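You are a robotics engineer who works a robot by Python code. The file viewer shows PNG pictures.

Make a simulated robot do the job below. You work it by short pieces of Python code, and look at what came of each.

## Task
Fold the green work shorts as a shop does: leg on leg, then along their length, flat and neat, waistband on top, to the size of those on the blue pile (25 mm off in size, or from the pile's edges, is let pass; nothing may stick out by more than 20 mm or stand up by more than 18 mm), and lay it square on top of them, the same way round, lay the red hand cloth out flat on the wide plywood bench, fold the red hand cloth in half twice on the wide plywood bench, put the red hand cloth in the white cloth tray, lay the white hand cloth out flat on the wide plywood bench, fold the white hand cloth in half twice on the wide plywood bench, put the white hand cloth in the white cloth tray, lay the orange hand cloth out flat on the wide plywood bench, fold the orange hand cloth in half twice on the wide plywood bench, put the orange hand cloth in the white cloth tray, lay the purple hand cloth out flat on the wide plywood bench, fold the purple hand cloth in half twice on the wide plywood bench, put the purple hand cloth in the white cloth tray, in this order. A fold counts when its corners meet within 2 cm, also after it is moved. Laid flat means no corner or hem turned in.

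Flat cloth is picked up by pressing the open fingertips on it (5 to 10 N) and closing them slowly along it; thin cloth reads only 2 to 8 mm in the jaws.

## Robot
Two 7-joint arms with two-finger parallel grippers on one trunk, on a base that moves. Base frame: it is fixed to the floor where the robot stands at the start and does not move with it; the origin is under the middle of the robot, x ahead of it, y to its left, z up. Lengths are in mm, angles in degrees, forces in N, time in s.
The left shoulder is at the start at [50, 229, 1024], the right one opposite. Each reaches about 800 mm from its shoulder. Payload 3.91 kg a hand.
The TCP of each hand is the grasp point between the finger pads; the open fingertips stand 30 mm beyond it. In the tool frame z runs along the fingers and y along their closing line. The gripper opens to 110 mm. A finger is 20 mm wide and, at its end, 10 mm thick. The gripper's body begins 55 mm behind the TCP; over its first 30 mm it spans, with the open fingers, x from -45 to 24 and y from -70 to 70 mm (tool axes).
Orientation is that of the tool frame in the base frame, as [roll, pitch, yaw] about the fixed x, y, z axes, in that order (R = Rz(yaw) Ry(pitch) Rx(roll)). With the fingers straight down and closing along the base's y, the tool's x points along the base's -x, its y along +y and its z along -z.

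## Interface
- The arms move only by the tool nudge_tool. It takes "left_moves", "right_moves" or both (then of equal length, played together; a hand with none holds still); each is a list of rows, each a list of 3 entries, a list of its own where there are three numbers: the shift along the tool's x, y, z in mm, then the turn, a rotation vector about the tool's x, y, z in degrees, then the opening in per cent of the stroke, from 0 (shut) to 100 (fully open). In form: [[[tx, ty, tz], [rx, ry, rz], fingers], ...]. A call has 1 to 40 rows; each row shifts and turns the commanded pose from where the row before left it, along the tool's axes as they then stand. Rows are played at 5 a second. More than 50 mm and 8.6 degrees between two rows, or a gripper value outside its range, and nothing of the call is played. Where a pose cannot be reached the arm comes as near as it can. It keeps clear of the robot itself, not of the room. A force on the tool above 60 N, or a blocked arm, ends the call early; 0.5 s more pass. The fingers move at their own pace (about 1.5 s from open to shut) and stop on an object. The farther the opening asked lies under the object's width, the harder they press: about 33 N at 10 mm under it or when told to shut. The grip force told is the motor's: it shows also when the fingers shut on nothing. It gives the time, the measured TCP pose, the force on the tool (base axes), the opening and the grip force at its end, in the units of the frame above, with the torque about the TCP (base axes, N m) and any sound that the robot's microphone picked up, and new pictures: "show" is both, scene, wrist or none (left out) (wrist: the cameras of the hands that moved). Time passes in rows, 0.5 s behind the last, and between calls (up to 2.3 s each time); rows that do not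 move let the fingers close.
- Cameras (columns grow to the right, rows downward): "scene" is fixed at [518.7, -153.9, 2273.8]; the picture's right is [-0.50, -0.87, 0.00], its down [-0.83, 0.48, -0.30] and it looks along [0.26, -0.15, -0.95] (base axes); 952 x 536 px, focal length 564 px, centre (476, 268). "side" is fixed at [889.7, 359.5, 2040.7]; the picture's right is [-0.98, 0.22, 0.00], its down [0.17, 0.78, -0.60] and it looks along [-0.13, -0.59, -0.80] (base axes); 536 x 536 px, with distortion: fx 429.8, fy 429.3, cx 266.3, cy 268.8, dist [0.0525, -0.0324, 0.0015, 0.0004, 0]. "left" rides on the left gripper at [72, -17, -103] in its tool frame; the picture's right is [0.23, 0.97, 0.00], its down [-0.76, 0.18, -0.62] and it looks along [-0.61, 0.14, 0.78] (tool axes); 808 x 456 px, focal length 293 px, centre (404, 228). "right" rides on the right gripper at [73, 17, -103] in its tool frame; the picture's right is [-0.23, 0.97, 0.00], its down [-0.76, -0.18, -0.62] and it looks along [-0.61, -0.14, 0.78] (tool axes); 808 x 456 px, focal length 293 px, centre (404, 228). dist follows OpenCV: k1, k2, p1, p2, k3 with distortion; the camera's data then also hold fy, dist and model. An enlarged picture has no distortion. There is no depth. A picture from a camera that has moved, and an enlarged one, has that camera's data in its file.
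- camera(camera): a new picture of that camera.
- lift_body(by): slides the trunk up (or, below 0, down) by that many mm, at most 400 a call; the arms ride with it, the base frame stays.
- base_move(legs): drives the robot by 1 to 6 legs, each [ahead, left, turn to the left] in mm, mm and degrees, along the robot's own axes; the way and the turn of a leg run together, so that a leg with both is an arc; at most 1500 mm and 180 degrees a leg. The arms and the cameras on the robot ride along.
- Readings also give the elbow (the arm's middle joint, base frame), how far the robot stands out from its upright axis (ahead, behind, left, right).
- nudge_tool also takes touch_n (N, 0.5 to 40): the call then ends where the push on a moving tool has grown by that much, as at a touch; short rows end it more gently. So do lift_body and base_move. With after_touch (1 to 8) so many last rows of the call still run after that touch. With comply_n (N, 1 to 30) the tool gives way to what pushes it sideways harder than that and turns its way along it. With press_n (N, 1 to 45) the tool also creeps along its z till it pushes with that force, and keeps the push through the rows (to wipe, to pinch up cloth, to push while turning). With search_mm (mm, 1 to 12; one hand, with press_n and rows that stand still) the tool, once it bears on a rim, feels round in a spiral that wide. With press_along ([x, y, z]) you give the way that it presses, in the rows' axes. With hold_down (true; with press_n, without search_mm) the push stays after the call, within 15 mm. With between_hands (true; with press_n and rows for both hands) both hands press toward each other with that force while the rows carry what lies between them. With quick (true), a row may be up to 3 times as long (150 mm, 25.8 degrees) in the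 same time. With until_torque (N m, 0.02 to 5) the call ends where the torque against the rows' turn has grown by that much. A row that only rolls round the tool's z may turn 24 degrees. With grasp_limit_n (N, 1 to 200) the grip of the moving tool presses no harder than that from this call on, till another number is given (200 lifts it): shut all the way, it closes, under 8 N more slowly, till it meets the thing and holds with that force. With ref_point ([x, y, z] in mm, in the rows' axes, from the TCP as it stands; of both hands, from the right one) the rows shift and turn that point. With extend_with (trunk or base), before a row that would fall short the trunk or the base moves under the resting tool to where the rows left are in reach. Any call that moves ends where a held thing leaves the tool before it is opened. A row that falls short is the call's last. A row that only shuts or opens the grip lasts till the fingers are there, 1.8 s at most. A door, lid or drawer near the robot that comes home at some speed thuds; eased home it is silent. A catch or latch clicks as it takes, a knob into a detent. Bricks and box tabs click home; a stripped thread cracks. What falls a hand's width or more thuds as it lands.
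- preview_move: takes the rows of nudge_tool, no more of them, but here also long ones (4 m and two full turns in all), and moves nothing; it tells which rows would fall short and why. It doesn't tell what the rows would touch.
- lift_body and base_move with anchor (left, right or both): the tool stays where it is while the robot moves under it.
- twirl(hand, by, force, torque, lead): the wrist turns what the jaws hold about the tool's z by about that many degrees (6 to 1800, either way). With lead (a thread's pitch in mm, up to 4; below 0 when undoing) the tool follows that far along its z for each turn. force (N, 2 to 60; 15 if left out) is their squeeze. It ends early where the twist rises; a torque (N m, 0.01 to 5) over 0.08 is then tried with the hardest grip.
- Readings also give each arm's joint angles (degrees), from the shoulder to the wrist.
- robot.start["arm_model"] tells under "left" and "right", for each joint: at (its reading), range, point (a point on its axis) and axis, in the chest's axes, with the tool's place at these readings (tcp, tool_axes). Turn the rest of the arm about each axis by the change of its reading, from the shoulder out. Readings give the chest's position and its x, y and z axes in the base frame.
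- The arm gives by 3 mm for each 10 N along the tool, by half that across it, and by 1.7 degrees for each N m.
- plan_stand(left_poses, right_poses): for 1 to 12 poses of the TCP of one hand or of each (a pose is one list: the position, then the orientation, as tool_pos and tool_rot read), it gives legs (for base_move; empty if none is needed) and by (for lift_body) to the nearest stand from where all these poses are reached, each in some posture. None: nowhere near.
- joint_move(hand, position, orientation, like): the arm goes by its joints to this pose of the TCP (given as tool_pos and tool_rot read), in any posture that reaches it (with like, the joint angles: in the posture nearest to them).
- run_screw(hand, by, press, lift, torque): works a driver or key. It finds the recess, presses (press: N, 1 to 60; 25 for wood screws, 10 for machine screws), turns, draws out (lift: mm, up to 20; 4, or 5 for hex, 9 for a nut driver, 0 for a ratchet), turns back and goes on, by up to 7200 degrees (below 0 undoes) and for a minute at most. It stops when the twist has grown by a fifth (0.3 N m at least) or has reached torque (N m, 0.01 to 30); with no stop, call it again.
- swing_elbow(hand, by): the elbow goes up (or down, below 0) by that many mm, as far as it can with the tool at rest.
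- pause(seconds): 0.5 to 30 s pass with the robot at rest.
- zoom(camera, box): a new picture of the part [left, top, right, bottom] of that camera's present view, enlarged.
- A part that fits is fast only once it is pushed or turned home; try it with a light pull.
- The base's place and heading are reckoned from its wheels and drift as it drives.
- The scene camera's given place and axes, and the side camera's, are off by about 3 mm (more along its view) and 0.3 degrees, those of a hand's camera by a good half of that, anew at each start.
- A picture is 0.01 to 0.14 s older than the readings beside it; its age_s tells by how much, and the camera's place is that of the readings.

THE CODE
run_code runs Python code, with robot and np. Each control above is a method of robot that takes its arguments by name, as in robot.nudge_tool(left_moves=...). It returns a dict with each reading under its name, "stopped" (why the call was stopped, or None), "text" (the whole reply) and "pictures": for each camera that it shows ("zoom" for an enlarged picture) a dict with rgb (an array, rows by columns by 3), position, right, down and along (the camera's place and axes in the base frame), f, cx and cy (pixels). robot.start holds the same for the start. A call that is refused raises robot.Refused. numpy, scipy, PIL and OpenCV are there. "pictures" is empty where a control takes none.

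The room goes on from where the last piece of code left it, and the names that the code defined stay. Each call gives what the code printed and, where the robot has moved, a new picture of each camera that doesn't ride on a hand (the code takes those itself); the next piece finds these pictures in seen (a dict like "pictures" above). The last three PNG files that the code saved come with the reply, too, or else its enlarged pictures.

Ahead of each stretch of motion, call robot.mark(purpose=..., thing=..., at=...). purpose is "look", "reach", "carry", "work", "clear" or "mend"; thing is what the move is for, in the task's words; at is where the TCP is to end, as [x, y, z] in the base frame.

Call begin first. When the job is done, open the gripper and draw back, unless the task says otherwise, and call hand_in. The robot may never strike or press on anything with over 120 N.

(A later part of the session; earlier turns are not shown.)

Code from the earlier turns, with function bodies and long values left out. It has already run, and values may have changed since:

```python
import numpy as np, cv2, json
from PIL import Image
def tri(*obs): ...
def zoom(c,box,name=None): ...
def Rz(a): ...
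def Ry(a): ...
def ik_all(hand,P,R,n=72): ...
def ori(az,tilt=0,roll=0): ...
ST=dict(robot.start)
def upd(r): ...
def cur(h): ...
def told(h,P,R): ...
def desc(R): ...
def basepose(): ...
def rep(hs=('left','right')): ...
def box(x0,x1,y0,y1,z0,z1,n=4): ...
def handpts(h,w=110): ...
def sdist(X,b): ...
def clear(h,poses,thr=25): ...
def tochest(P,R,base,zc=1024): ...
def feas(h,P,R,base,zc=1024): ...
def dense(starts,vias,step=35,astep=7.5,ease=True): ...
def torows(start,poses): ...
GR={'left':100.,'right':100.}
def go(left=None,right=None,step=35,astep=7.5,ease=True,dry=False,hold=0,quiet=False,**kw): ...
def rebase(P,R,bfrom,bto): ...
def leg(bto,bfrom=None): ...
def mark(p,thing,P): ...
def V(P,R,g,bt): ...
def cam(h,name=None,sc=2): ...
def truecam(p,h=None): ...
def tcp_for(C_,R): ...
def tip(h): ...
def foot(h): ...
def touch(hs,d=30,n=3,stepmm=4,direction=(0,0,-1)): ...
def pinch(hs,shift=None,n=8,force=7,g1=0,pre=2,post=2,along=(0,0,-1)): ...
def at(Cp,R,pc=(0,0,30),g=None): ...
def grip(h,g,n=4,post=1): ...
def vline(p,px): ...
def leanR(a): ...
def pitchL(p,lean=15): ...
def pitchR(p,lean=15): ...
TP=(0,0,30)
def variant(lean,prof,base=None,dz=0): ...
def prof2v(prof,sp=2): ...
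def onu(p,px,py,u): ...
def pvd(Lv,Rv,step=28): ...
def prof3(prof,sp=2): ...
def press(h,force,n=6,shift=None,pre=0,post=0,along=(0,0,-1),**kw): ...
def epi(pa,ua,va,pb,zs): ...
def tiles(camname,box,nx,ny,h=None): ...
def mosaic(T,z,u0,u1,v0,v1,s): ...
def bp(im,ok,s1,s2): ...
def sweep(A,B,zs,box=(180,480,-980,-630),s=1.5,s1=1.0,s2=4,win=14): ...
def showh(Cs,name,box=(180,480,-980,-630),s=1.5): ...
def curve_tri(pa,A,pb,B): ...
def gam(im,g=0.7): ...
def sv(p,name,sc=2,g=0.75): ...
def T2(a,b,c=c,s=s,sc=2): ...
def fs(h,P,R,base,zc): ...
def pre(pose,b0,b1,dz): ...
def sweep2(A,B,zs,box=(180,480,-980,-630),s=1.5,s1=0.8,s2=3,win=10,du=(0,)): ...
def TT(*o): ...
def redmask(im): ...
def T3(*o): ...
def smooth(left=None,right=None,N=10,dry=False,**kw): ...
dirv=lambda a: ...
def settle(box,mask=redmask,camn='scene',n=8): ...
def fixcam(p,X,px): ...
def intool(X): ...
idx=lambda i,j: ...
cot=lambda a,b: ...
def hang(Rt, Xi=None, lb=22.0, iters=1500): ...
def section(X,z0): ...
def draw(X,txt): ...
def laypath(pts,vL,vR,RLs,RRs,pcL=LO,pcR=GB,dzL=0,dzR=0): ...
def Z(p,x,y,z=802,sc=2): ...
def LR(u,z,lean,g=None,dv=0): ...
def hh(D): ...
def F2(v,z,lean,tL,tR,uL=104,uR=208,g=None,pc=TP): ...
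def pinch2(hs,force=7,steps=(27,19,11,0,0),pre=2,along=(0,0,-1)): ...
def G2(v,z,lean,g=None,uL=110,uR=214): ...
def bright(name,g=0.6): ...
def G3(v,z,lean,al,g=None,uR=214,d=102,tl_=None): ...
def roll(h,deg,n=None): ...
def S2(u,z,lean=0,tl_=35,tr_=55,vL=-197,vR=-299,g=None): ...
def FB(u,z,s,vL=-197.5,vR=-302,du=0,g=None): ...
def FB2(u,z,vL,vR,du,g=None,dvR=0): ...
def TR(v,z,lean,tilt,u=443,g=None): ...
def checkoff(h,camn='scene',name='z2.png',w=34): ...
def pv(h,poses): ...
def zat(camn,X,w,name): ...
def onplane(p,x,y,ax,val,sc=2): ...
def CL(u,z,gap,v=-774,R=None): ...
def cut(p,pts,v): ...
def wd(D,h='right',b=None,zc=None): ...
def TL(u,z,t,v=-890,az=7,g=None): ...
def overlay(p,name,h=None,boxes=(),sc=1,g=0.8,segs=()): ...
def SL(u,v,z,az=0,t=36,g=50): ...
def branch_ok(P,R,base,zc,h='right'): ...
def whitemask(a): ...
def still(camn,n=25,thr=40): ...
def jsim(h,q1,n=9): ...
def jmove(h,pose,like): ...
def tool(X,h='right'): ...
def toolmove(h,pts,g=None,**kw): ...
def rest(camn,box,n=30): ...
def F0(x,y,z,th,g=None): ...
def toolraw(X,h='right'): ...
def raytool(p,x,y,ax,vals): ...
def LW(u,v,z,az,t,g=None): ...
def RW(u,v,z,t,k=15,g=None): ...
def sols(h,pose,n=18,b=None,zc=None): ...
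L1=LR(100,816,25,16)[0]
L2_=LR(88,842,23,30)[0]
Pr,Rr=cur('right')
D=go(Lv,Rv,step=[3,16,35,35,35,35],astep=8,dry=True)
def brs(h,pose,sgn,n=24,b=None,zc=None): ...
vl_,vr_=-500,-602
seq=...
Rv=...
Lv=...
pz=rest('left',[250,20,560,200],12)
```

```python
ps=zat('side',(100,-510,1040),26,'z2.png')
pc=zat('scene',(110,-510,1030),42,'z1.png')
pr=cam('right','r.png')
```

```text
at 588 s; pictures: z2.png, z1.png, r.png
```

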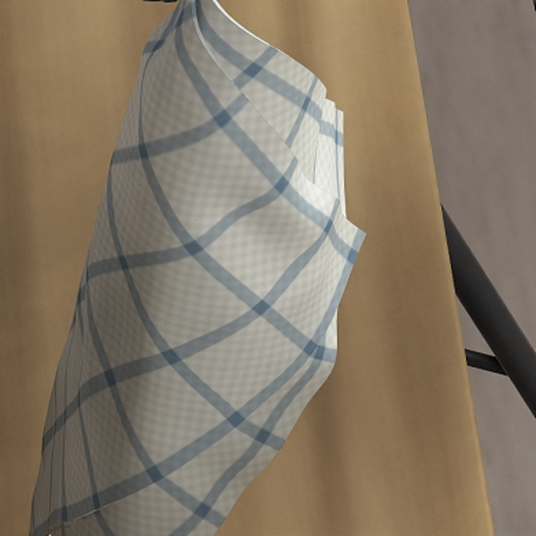

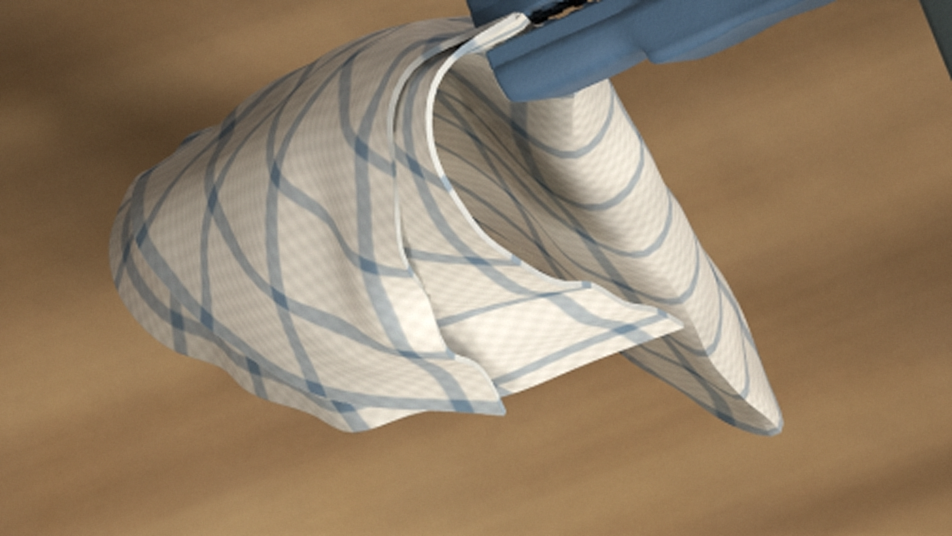

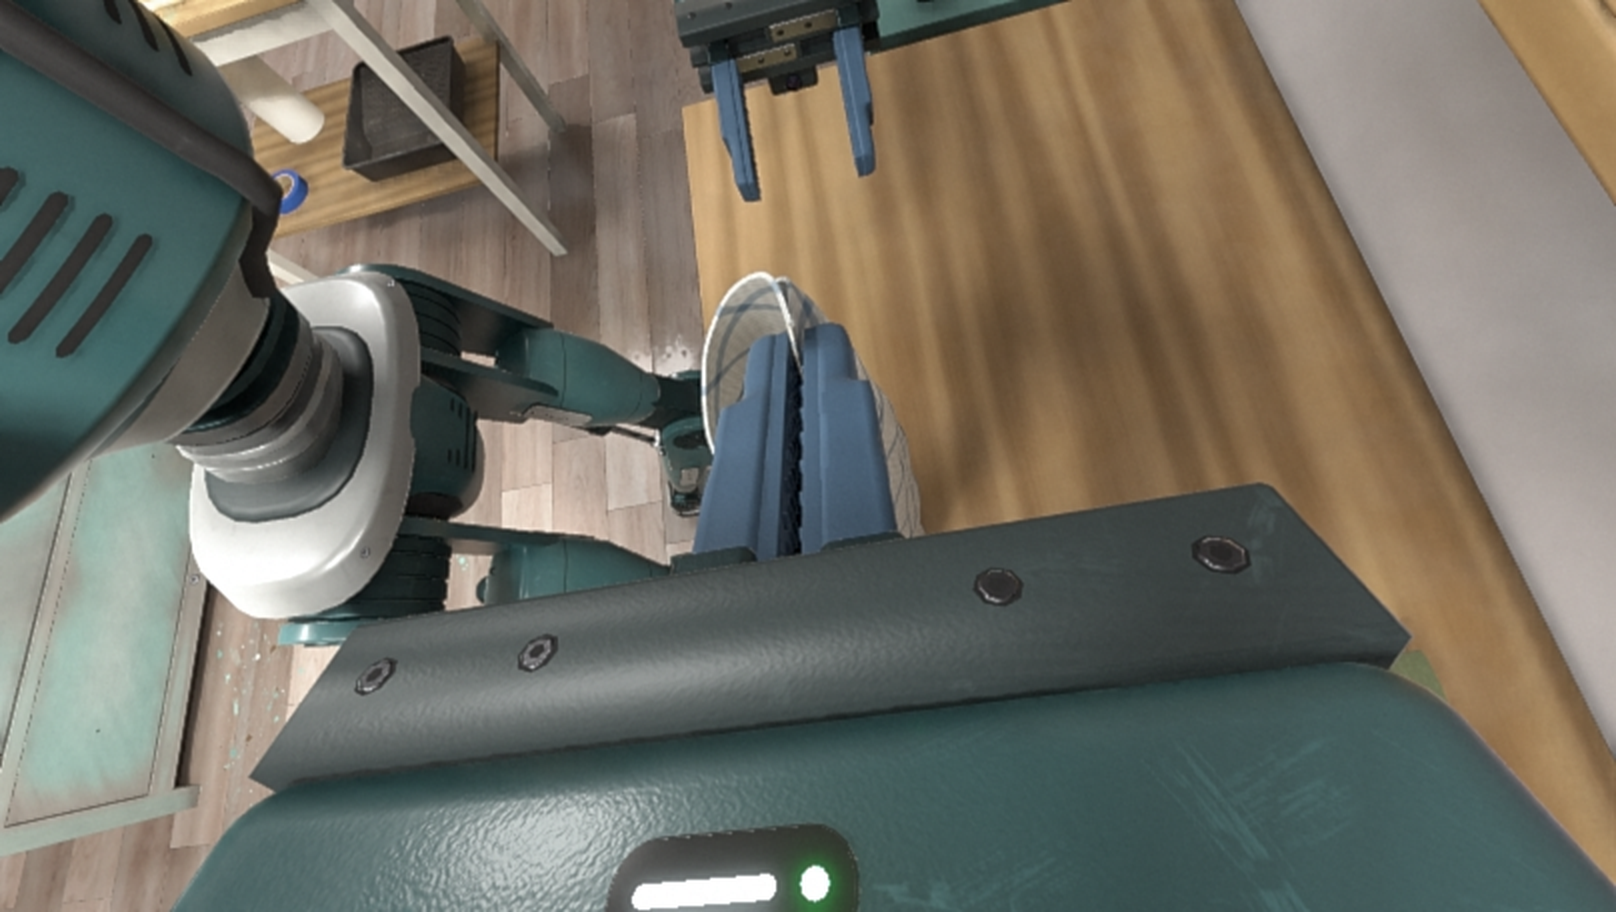

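```python
print(T3((ps,365,233,1),(pc,505,413,1)),T3((ps,343,112,1),(pc,682,326,1)))
Rv=[at((135,-520,1175),ori(90,30,-50)),at((135,-535,1195),ori(90,12,-120)),at((135,-545,1200),ori(90,5,-180))]
Lv=[at((135,-350,960),ori(-90,85),TP,50)]
D=go(None,Rv,step=35,astep=8,dry=True);print(wd(D));sols('right',Rv[-1])
```

```text
(array([  77.8, -498.6, 1070.4]), [1.1, 1.1]) (array([  80.7, -534.2, 1079.9]), [1.1, 1.1])
rows 25 {'right': {}}
every row is in reach
[372, 377, 382, 385, 387, 388, 388, 389, 394, 398, 401, 404, 406, 406, 406, 405, 404, 406, 408, 409, 410, 410, 410, 409, 408]
   80 [ 110.   49.  -74.  104.  115. -112.  -27.] [  -5. -791. 1280.]
   80 [110.  49. -74. 104. -65. 112. 153.] [  -5. -791. 1280.]
   100 [ 134.   49. -105.  104.  125.  -98.  -35.] [ -48. -792. 1347.]
   100 [ 134.   49. -105.  104.  -55.   98.  145.] [ -48. -792. 1347.]
   100 [-46. 131.  75. 104. 125. -98. -35.] [ -48. -792. 1347.]
   100 [-46. 131.  75. 104. -55.  98. 145.] [ -48. -792. 1347.]
   120 [ 153.   42. -131.  104.  137.  -86.  -45.] [ -88. -766. 1409.]
   120 [ 153.   42. -131.  104.  -43.   86.  135.] [ -88. -766. 1409.]
   120 [-27. 138.  49. 104. 137. -86. -45.] [ -88. -766. 1409.]
   120 [-27. 138.  49. 104. -43.  86. 135.] [ -88. -766. 1409.]
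at 588 s; pictures: scene, side
```

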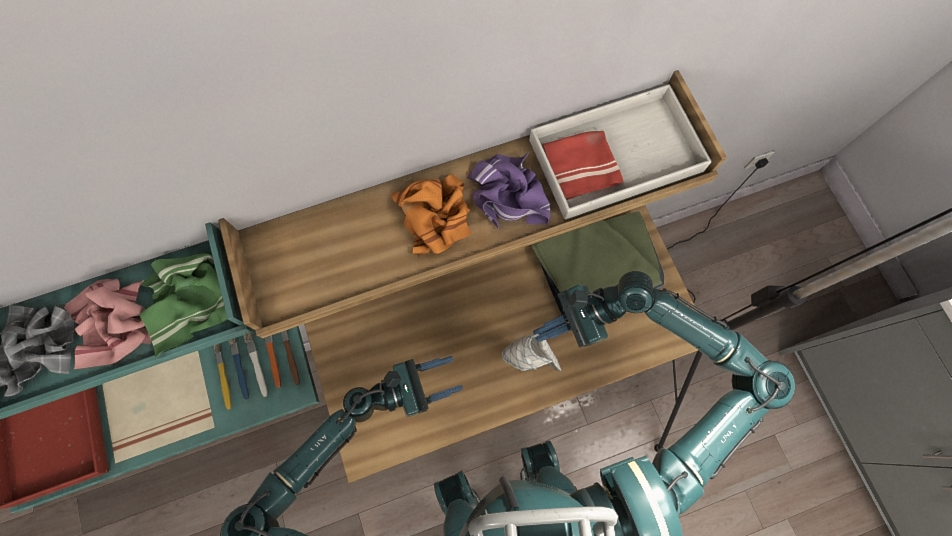

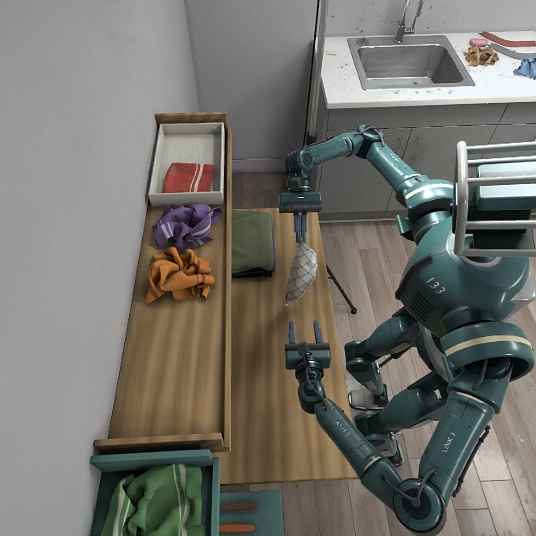

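```python
Rv=[at((135,-520,1165),ori(90,30,-50)),at((135,-535,1178),ori(90,12,-120)),at((135,-545,1182),ori(90,3,-180))]
mark('mend','white hand cloth',Rv[-1][0])
go(None,Rv,step=35,astep=8)
pz=rest('left',[250,20,560,200],14);Image.fromarray(pz['rgb']).save('z1.png')
ps=zat('side',(135,-520,1010),55,'z2.png')
pc=zat('scene',(135,-530,1000),50,'r.png')
```

```text
{"right joints allow a turn about the tool's z of": [220.0, -150.0]}
t 593.9 stopped None base [-261.7 -342.9    0.4] chest z 1199.5
  right [ 135.2 -545.7 1212. ] [  95.5    3.  -174.3] w 2.2 gf 32.9 F [-0.4 -0.7 -0.4] q [ 117.   47.  -86.  105.  116. -105.  -27.] elb [ -12. -788. 1302.]
17977 11310 200 0
at 595 s; pictures: scene, side, z1.png, z2.png, r.png
```

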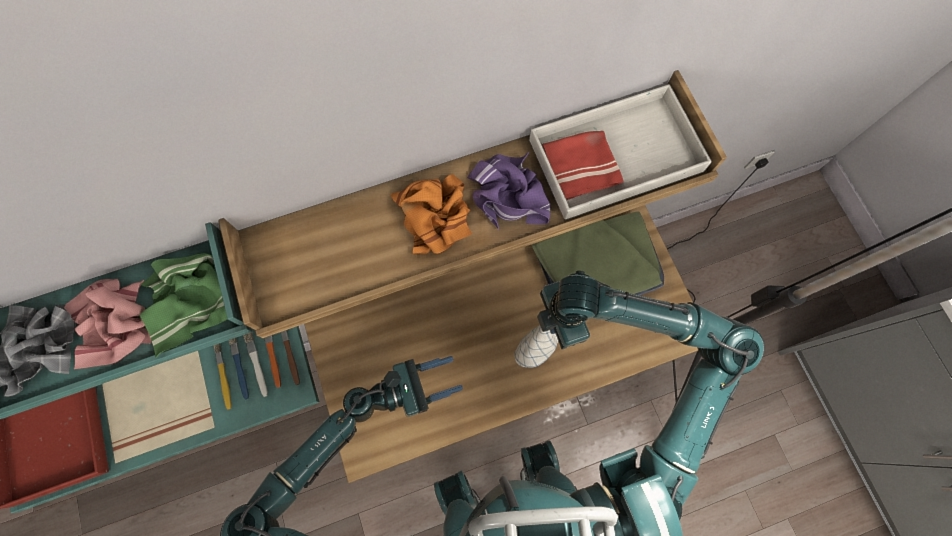

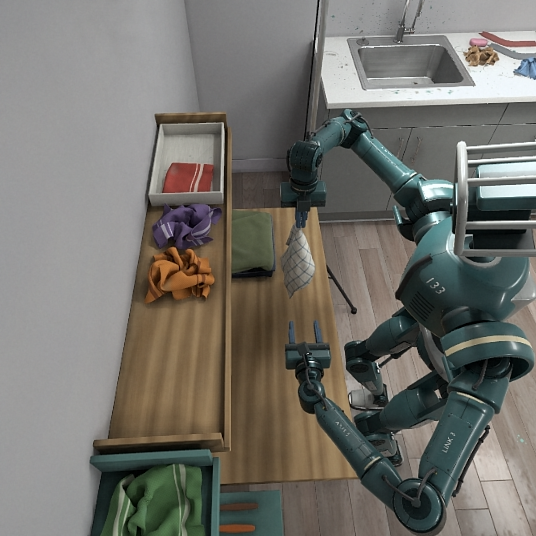

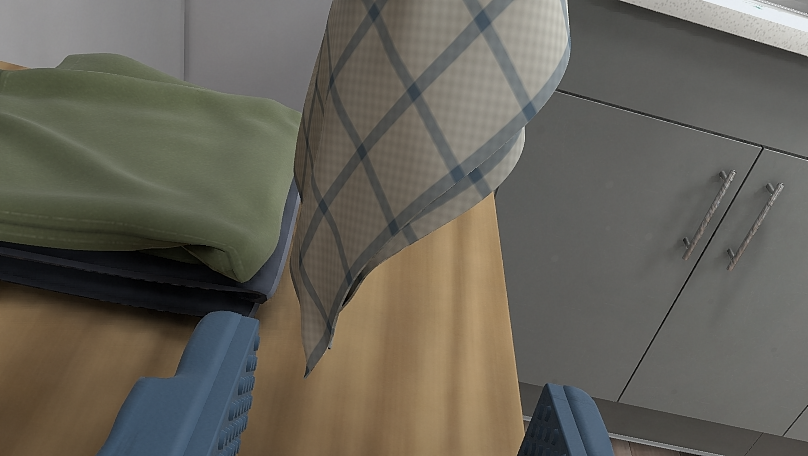

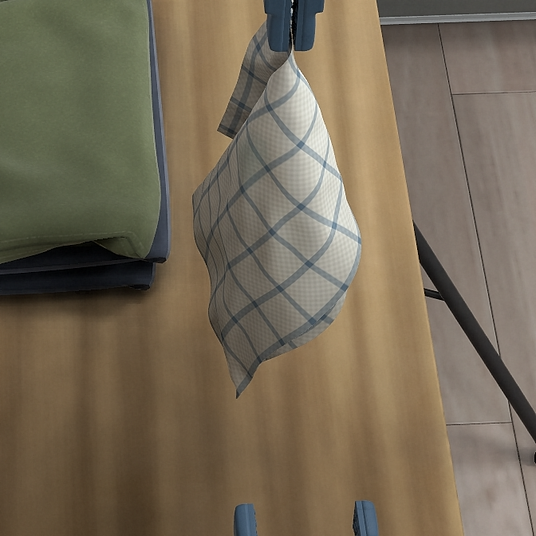

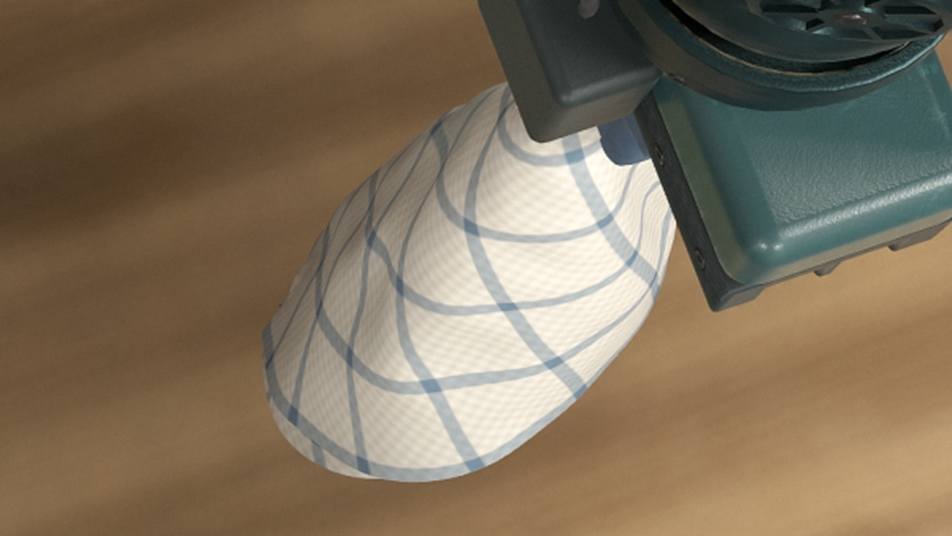

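```python
pr=cam('right','r.png')
pz=zoom('right',[280,20,520,200],'z1.png')
ps2=zat('side',(165,-560,1040),22,'z2.png')
```

```text
at 595 s; pictures: r.png, z1.png, z2.png
```

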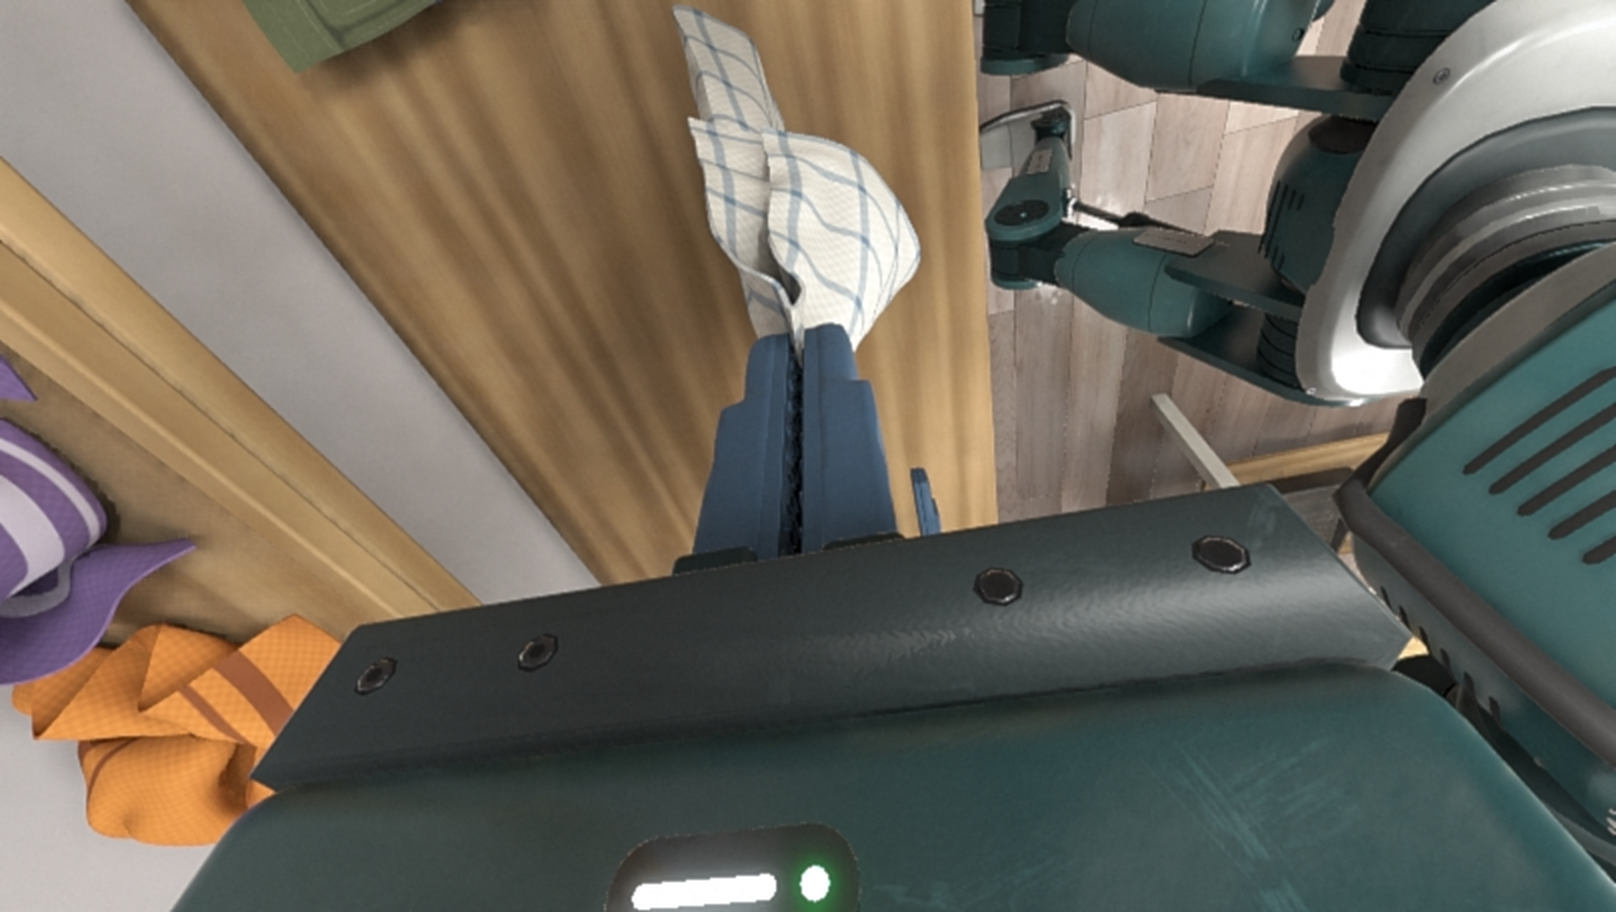

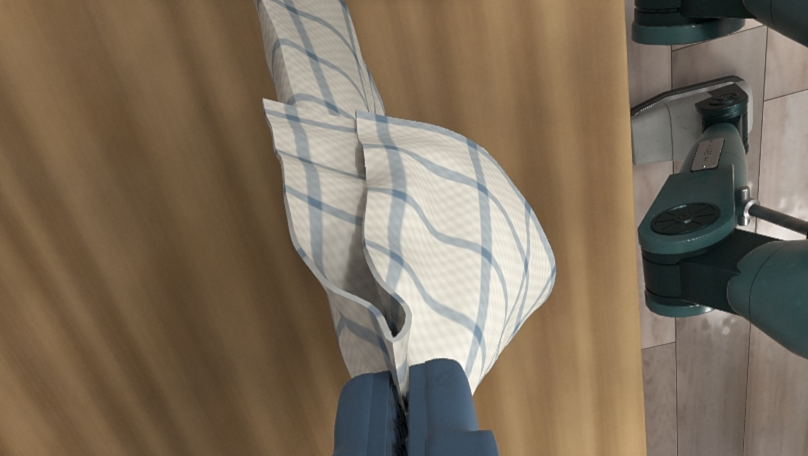

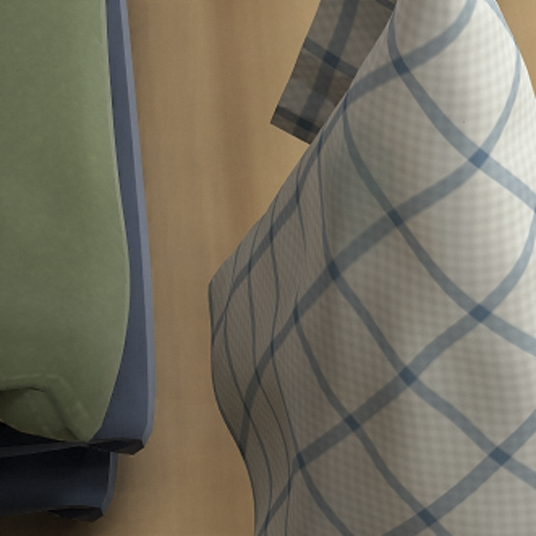

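```python
prt=truecam(pr,'right');pzt=truecam(pz,'right')
Mp,e=T3((prt,676,6,2),(ps2,210,283,1));print(Mp,e)
print('bottom',T3((ps,237,398,1),(truecam(cam('left'),'left'),367.5,168,1)))
print(T3((pzt,263,99,1),(ps2,271,122,1)))
# second point on the short edge, assumed ~10 mm lower
print(Z(prt,748,38,Mp[2]-8),Z(prt,770,110,Mp[2]-20),tip('right'))
```

```text
[ 175.4 -613.9  968.4] [1.6, 1.6]
bottom (array([ 154.7, -491.4,  908.7]), [2.7, 2.7])
(array([ 165.5, -584.7, 1067.4]), [2.1, 2.1])
[ 148.7 -594.2  960.4] [ 147.6 -559.7  948.4] [ 135.1 -544.2 1182. ]
at 595 s; pictures: none, as the robot has not moved
```

```python
Tn=tip('right');Rn=cur('right')[1]
Rv=[at(Tn,Rz(70)@Rn),at(Tn,Rz(138)@Rn)]
Lv=[at((143,-350,985),ori(-92,88),TP,45),at((150,-372,962),ori(-95,96),TP,40)]
D=go(Lv,Rv,step=35,astep=8,dry=True)
go(Lv,Rv,step=35,astep=8)
pz=rest('left',[280,40,540,220],14);Image.fromarray(pz['rgb']).save('z1.png')
ps=zat('side',(145,-480,990),45,'z2.png')
pc=zat('scene',(140,-490,980),50,'r.png')
```

```text
rows 19 {'left': {}, 'right': {}}
every row is in reach
{"left joints allow a turn about the tool's z of": [90.0, -330.0], "right joints allow a turn about the tool's z of": [360.0, -10.0]}
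t 599.0 stopped None base [-261.7 -342.9    0.4] chest z 1199.1
  left [ 153.  -343.3  959.4] [-94.9  96.2   0.3] w 42.8 gf 0.1 F [-1.9  2.5 -0.6] q [  51.   41.  -83.   90.   -4.   50. -122.] elb [ -21.   75. 1046.]
  right [ 135.9 -543.5 1212.7] [-123.2    3.1 -170.8] w 2.1 gf 32.9 F [-0.4 -0.6 -0.4] q [ 119.   44.  -89.  103.  116. -108. -164.] elb [  -4. -773. 1315.]
4710 16893 13016 15831 14347 966 0
at 601 s; pictures: scene, side, z1.png, z2.png, r.png
```

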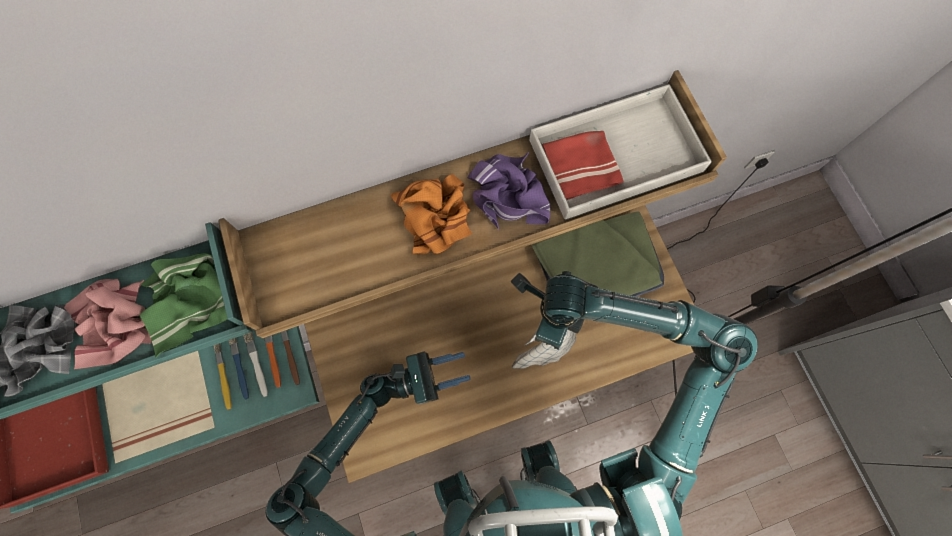

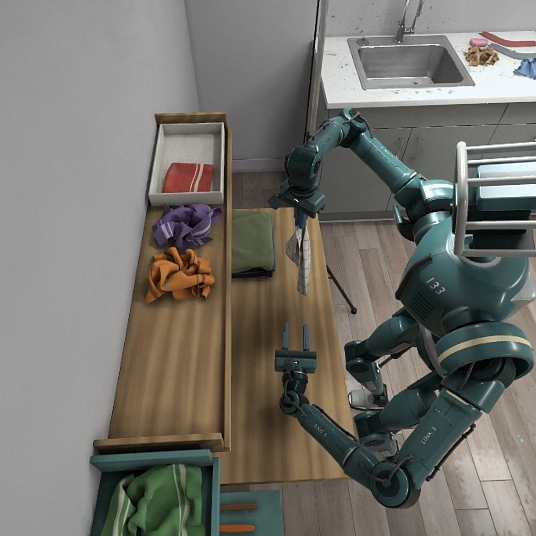

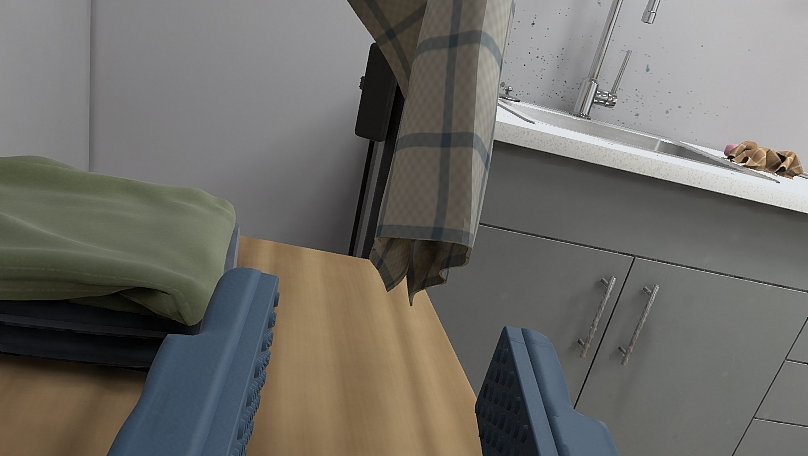

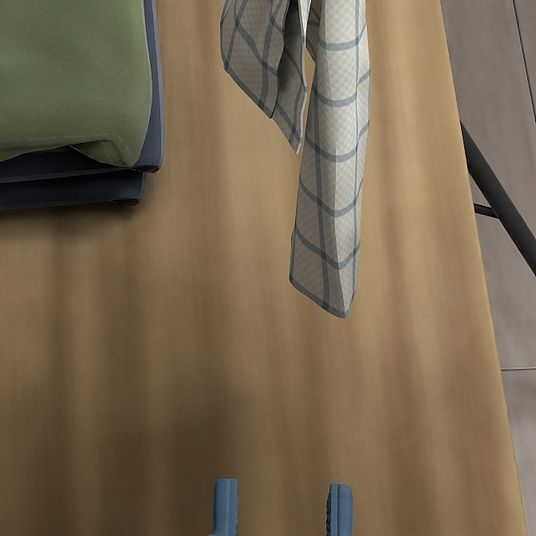

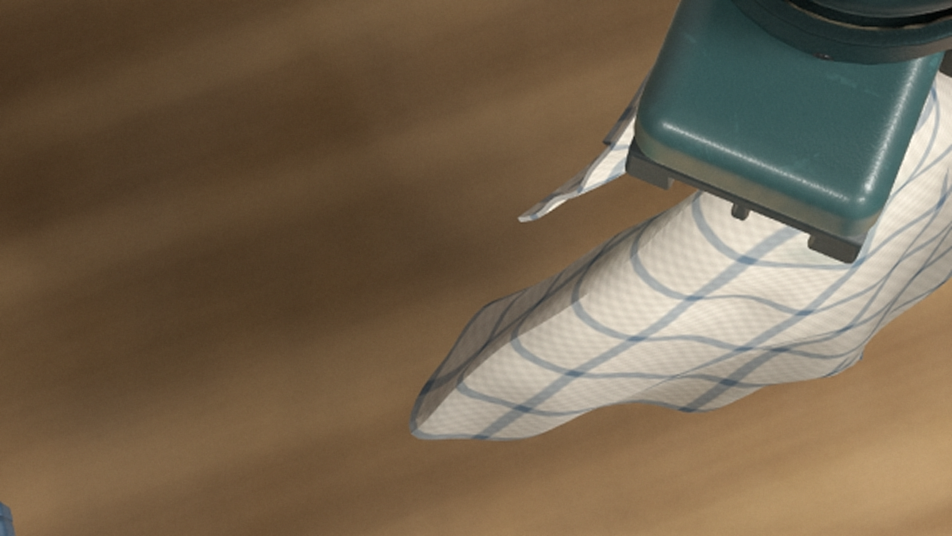

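```python
pzt=truecam(pz,'left')
print('apex',T3((pzt,470,246,1),(ps,346,317,1)),T3((pzt,440,239,1),(ps,346,317,1)),T3((pc,412,432,1),(ps,346,317,1)))
print('far flank',T3((pzt,376,237,1),(ps,290,280,1)),T3((pc,485,305,1),(ps,290,280,1)))
print('stripe',T3((pzt,438,240,1),(ps,327,310,1)))
print('near flank',Z(pc,487,439,955,1),Z(pc,590,410,945,1),Z(pc,690,411,935,1))
print(tip('left'))
```

```text
apex (array([ 109. , -468.5,  962.3]), [3.7, 3.7]) (array([ 113.8, -469.5,  962.1]), [8.7, 8.7]) (array([ 108.1, -461.4,  972.3]), [1.4, 1.4])
far flank (array([ 134.4, -498.9,  951.8]), [4.1, 4.1]) (array([ 132.3, -490.5,  963.8]), [0.6, 0.6])
stripe (array([ 118.2, -473.9,  960.9]), [3.9, 3.9])
near flank [ 103.2 -480.3  955. ] [ 102.  -507.9  945. ] [  94.2 -532.5  935. ]
[ 150.4 -373.1  962.6]
at 601 s; pictures: none, as the robot has not moved
```

```python
Rg=ori(-80,96);Tg=np.array([119,-490,972.])
Lv=[at(Tg-Rg[:,2]*42,Rg,TP,42)]
mark('mend','white hand cloth',at(Tg,Rg)[0])
go(Lv,None,step=25)
pz2=zoom('left',[280,60,540,220],'z1.png')
ps=zat('side',(120,-470,970),25,'z2.png')
for nm,a,b in [('apex',(470,246),None)]: pass
```

```text
{"left joints allow a turn about the tool's z of": [90.0, -360.0]}
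t 602.5 stopped None base [-261.7 -342.9    0.4] chest z 1199.2
  left [ 106.1 -418.5  964.5] [-80.1  96.   -0.2] w 45.8 gf 0.0 F [-1.7  2.  -1.8] q [  36.   37.  -75.  107.   -3.   18. -133.] elb [-57.  55. 992.]
at 602 s; pictures: scene, side, z1.png, z2.png
```

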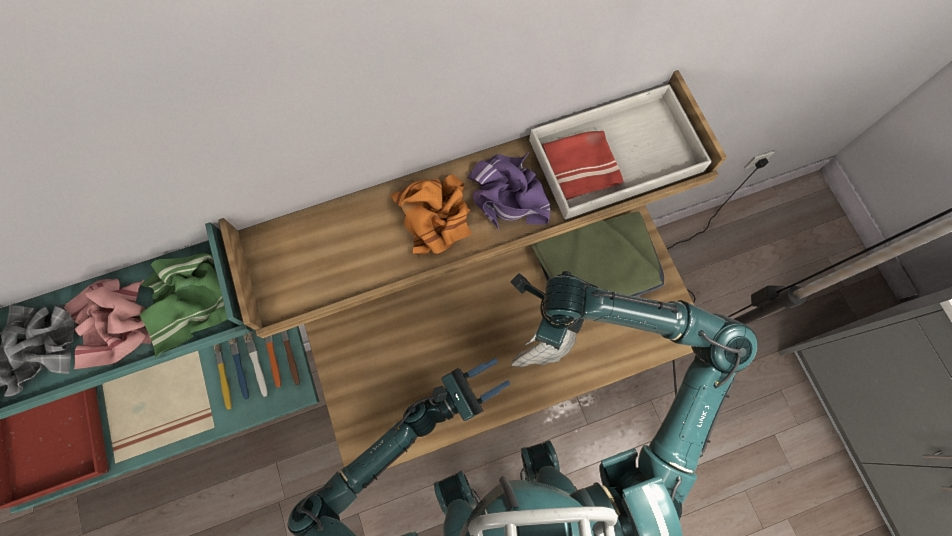

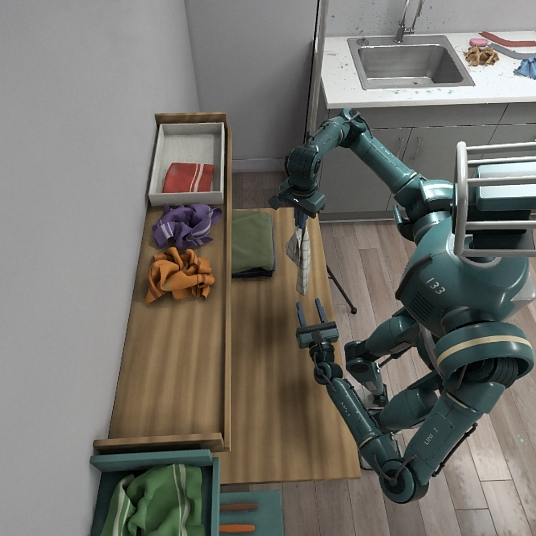

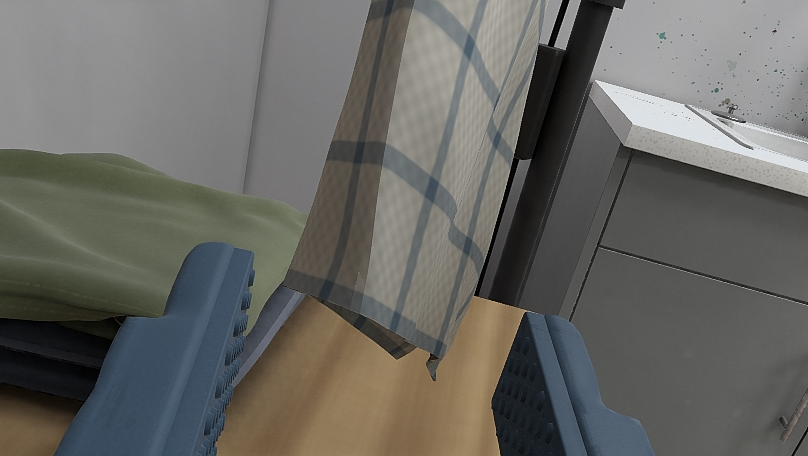

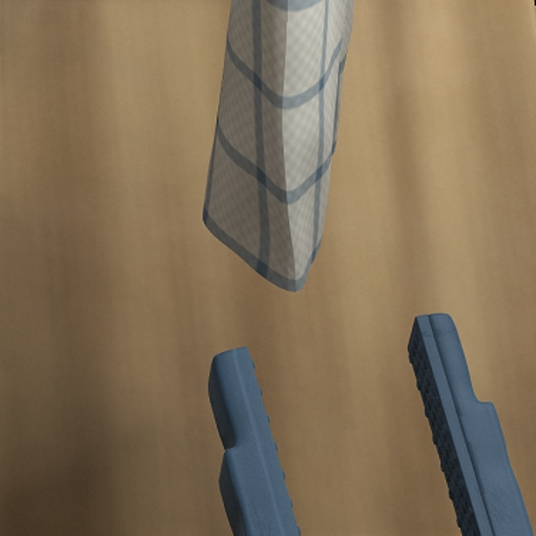

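```python
for nm,a,b in [('apex',(470,246),(360,313)),('far flank',(376,237),(283,286)),('stripe',(438,240),(324,300)),('stripe2',(446,142),(358,152))]:
    X,e=tri((pz,*a),(pz2,*b));print(nm,toolraw(X,'left'),np.round(e,1))
```

```text
apex [-1.7 -4.4 37.8] [0.8 0.8]
far flank [-18.7 -20.3  77.1] [0.5 0.5]
stripe [ -4.7 -11.2  46.3] [0.7 0.7]
stripe2 [ 19.  -10.   64.4] [0.6 0.6]
at 602 s; pictures: none, as the robot has not moved
```

```python
toolmove('left',[(0,-5,12),(0,-6,33)],step=14,quiet=True)
grip('left',0,n=4,post=2);rep()
pz2=zoom('left',[280,60,540,220],'z1.png')
ps=zat('side',(120,-490,990),30,'z2.png')
print(tip('left'),tip('right'),np.linalg.norm(tip('left')-tip('right')))
```

```text
{"left joints allow a turn about the tool's z of": [90.0, -360.0]}
t 615.0 stopped None base [-261.7 -342.9    0.4] chest z 1199.2
  left [ 118.  -450.1  967.5] [-80.1  96.   -0.1] w 2.8 gf 3.7 F [-1.8  2.2 -1.2] q [  38.   31.  -76.  104.   -4.   16. -132.] elb [-40.  29. 986.]
  right [ 136.  -543.5 1212.5] [-124.7    3.1 -172.7] w 2.1 gf 33.3 F [-0.4 -0.4 -0.6] q [ 119.   44.  -89.  103.  116. -108. -165.] elb [  -4. -774. 1315.]
[ 123.1 -479.5  970.6] [ 135.1 -544.8 1182.5] 222.053714907586
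at 615 s; pictures: scene, side, z1.png, z2.png
```

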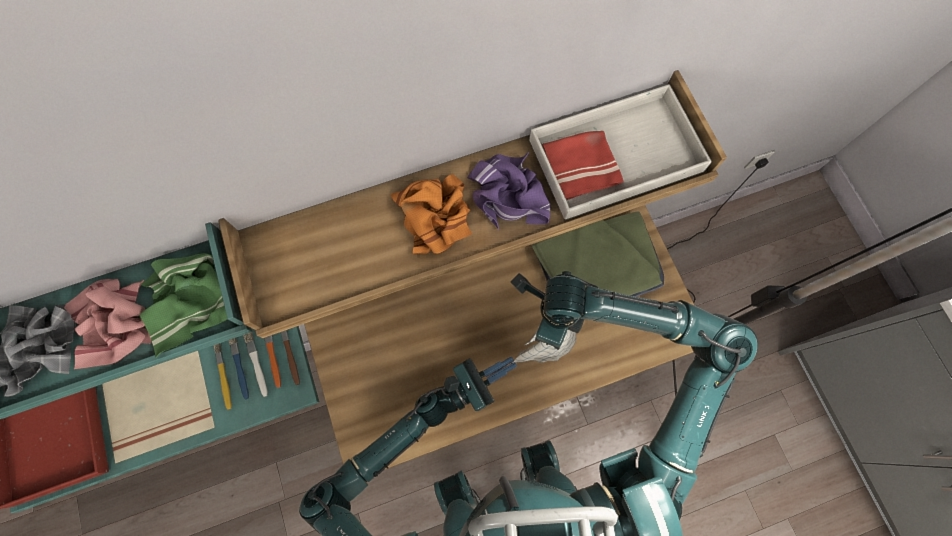

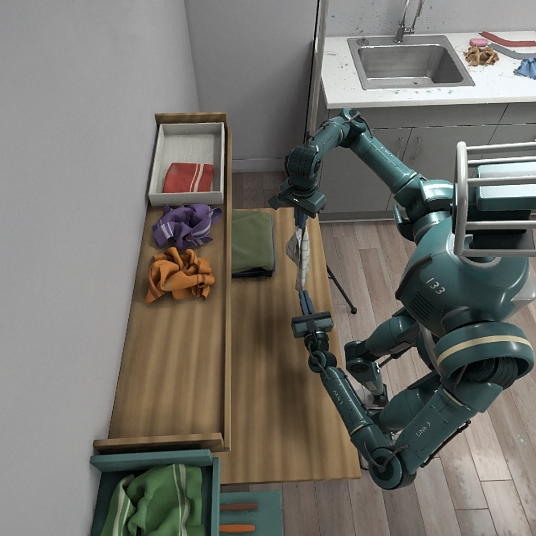

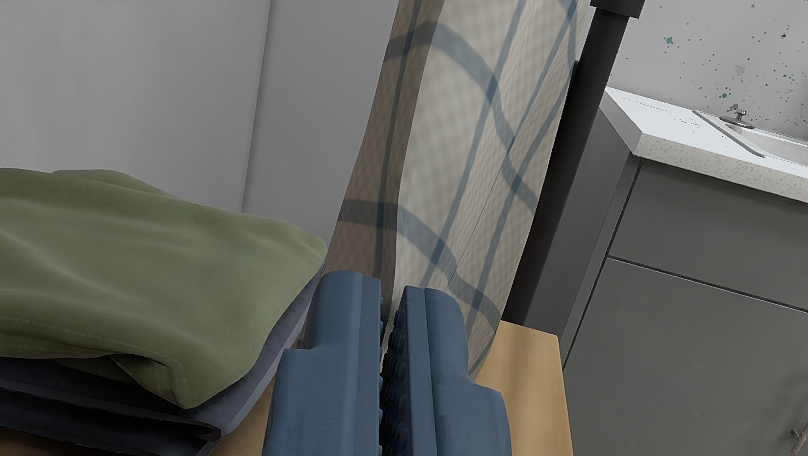

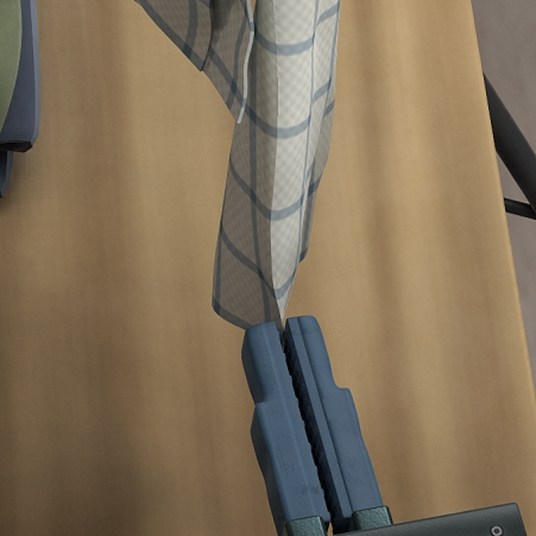

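```python
def gam(p,name,g=0.55): Image.fromarray((255*(p['rgb']/255.)**g).astype(np.uint8)).save(name)
pz3=zoom('left',[365,145,455,215]);gam(pz3,'z1.png')
pc=zat('scene',(120,-475,970),14,None);gam(pc,'z2.png',0.7)
print(ST['left_gripper_width'],ST['left_grasp_force'])
```

```text
2.8 3.7
at 615 s; pictures: z1.png, z2.png
```

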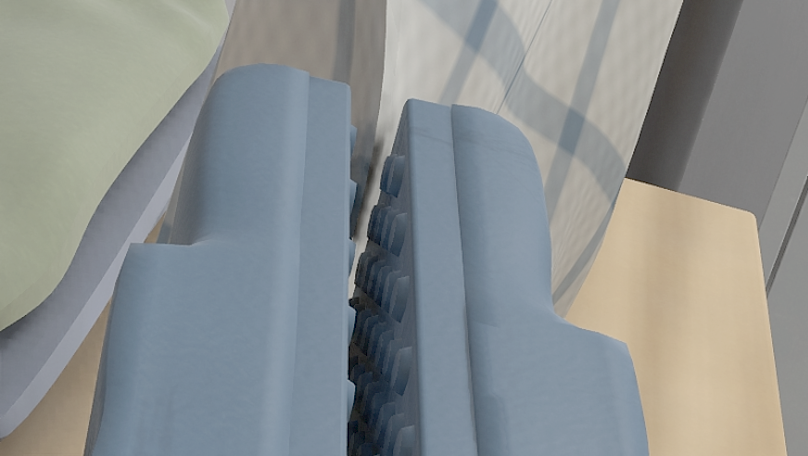

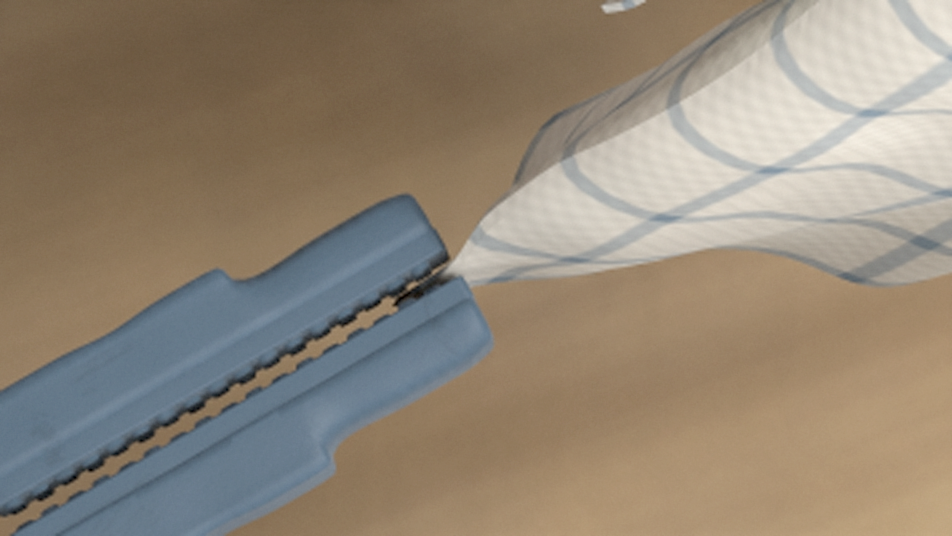

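```python
P_,R_=cur('left')
go([(P_,R_,34),(P_+R_@[-2,-1,18],R_,34)],None,step=7,hold=1,quiet=True)
r_=upd(robot.nudge_tool(left_moves=[[[0,0,0],[0,0,0],0]]+[[[0,0,0],[0,0,0],0]]));GR['left']=0
rep(['left'])
pz3=zoom('left',[345,125,475,225]);gam(pz3,'z1.png',0.7)
pc=zat('scene',(120,-485,970),16,None);gam(pc,'z2.png',0.7)
```

```text
{"left joints allow a turn about the tool's z of": [90.0, -360.0]}
t 618.1 stopped None base [-261.7 -342.9    0.4] chest z 1199.2
  left [ 121.4 -468.1  967.4] [-80.1  96.   -0.1] w 2.6 gf 33.1 F [-2.1  2.3 -1.1] q [  39.   28.  -76.  101.   -4.   15. -131.] elb [-33.  13. 982.]
at 619 s; pictures: scene, side, z1.png, z2.png
```

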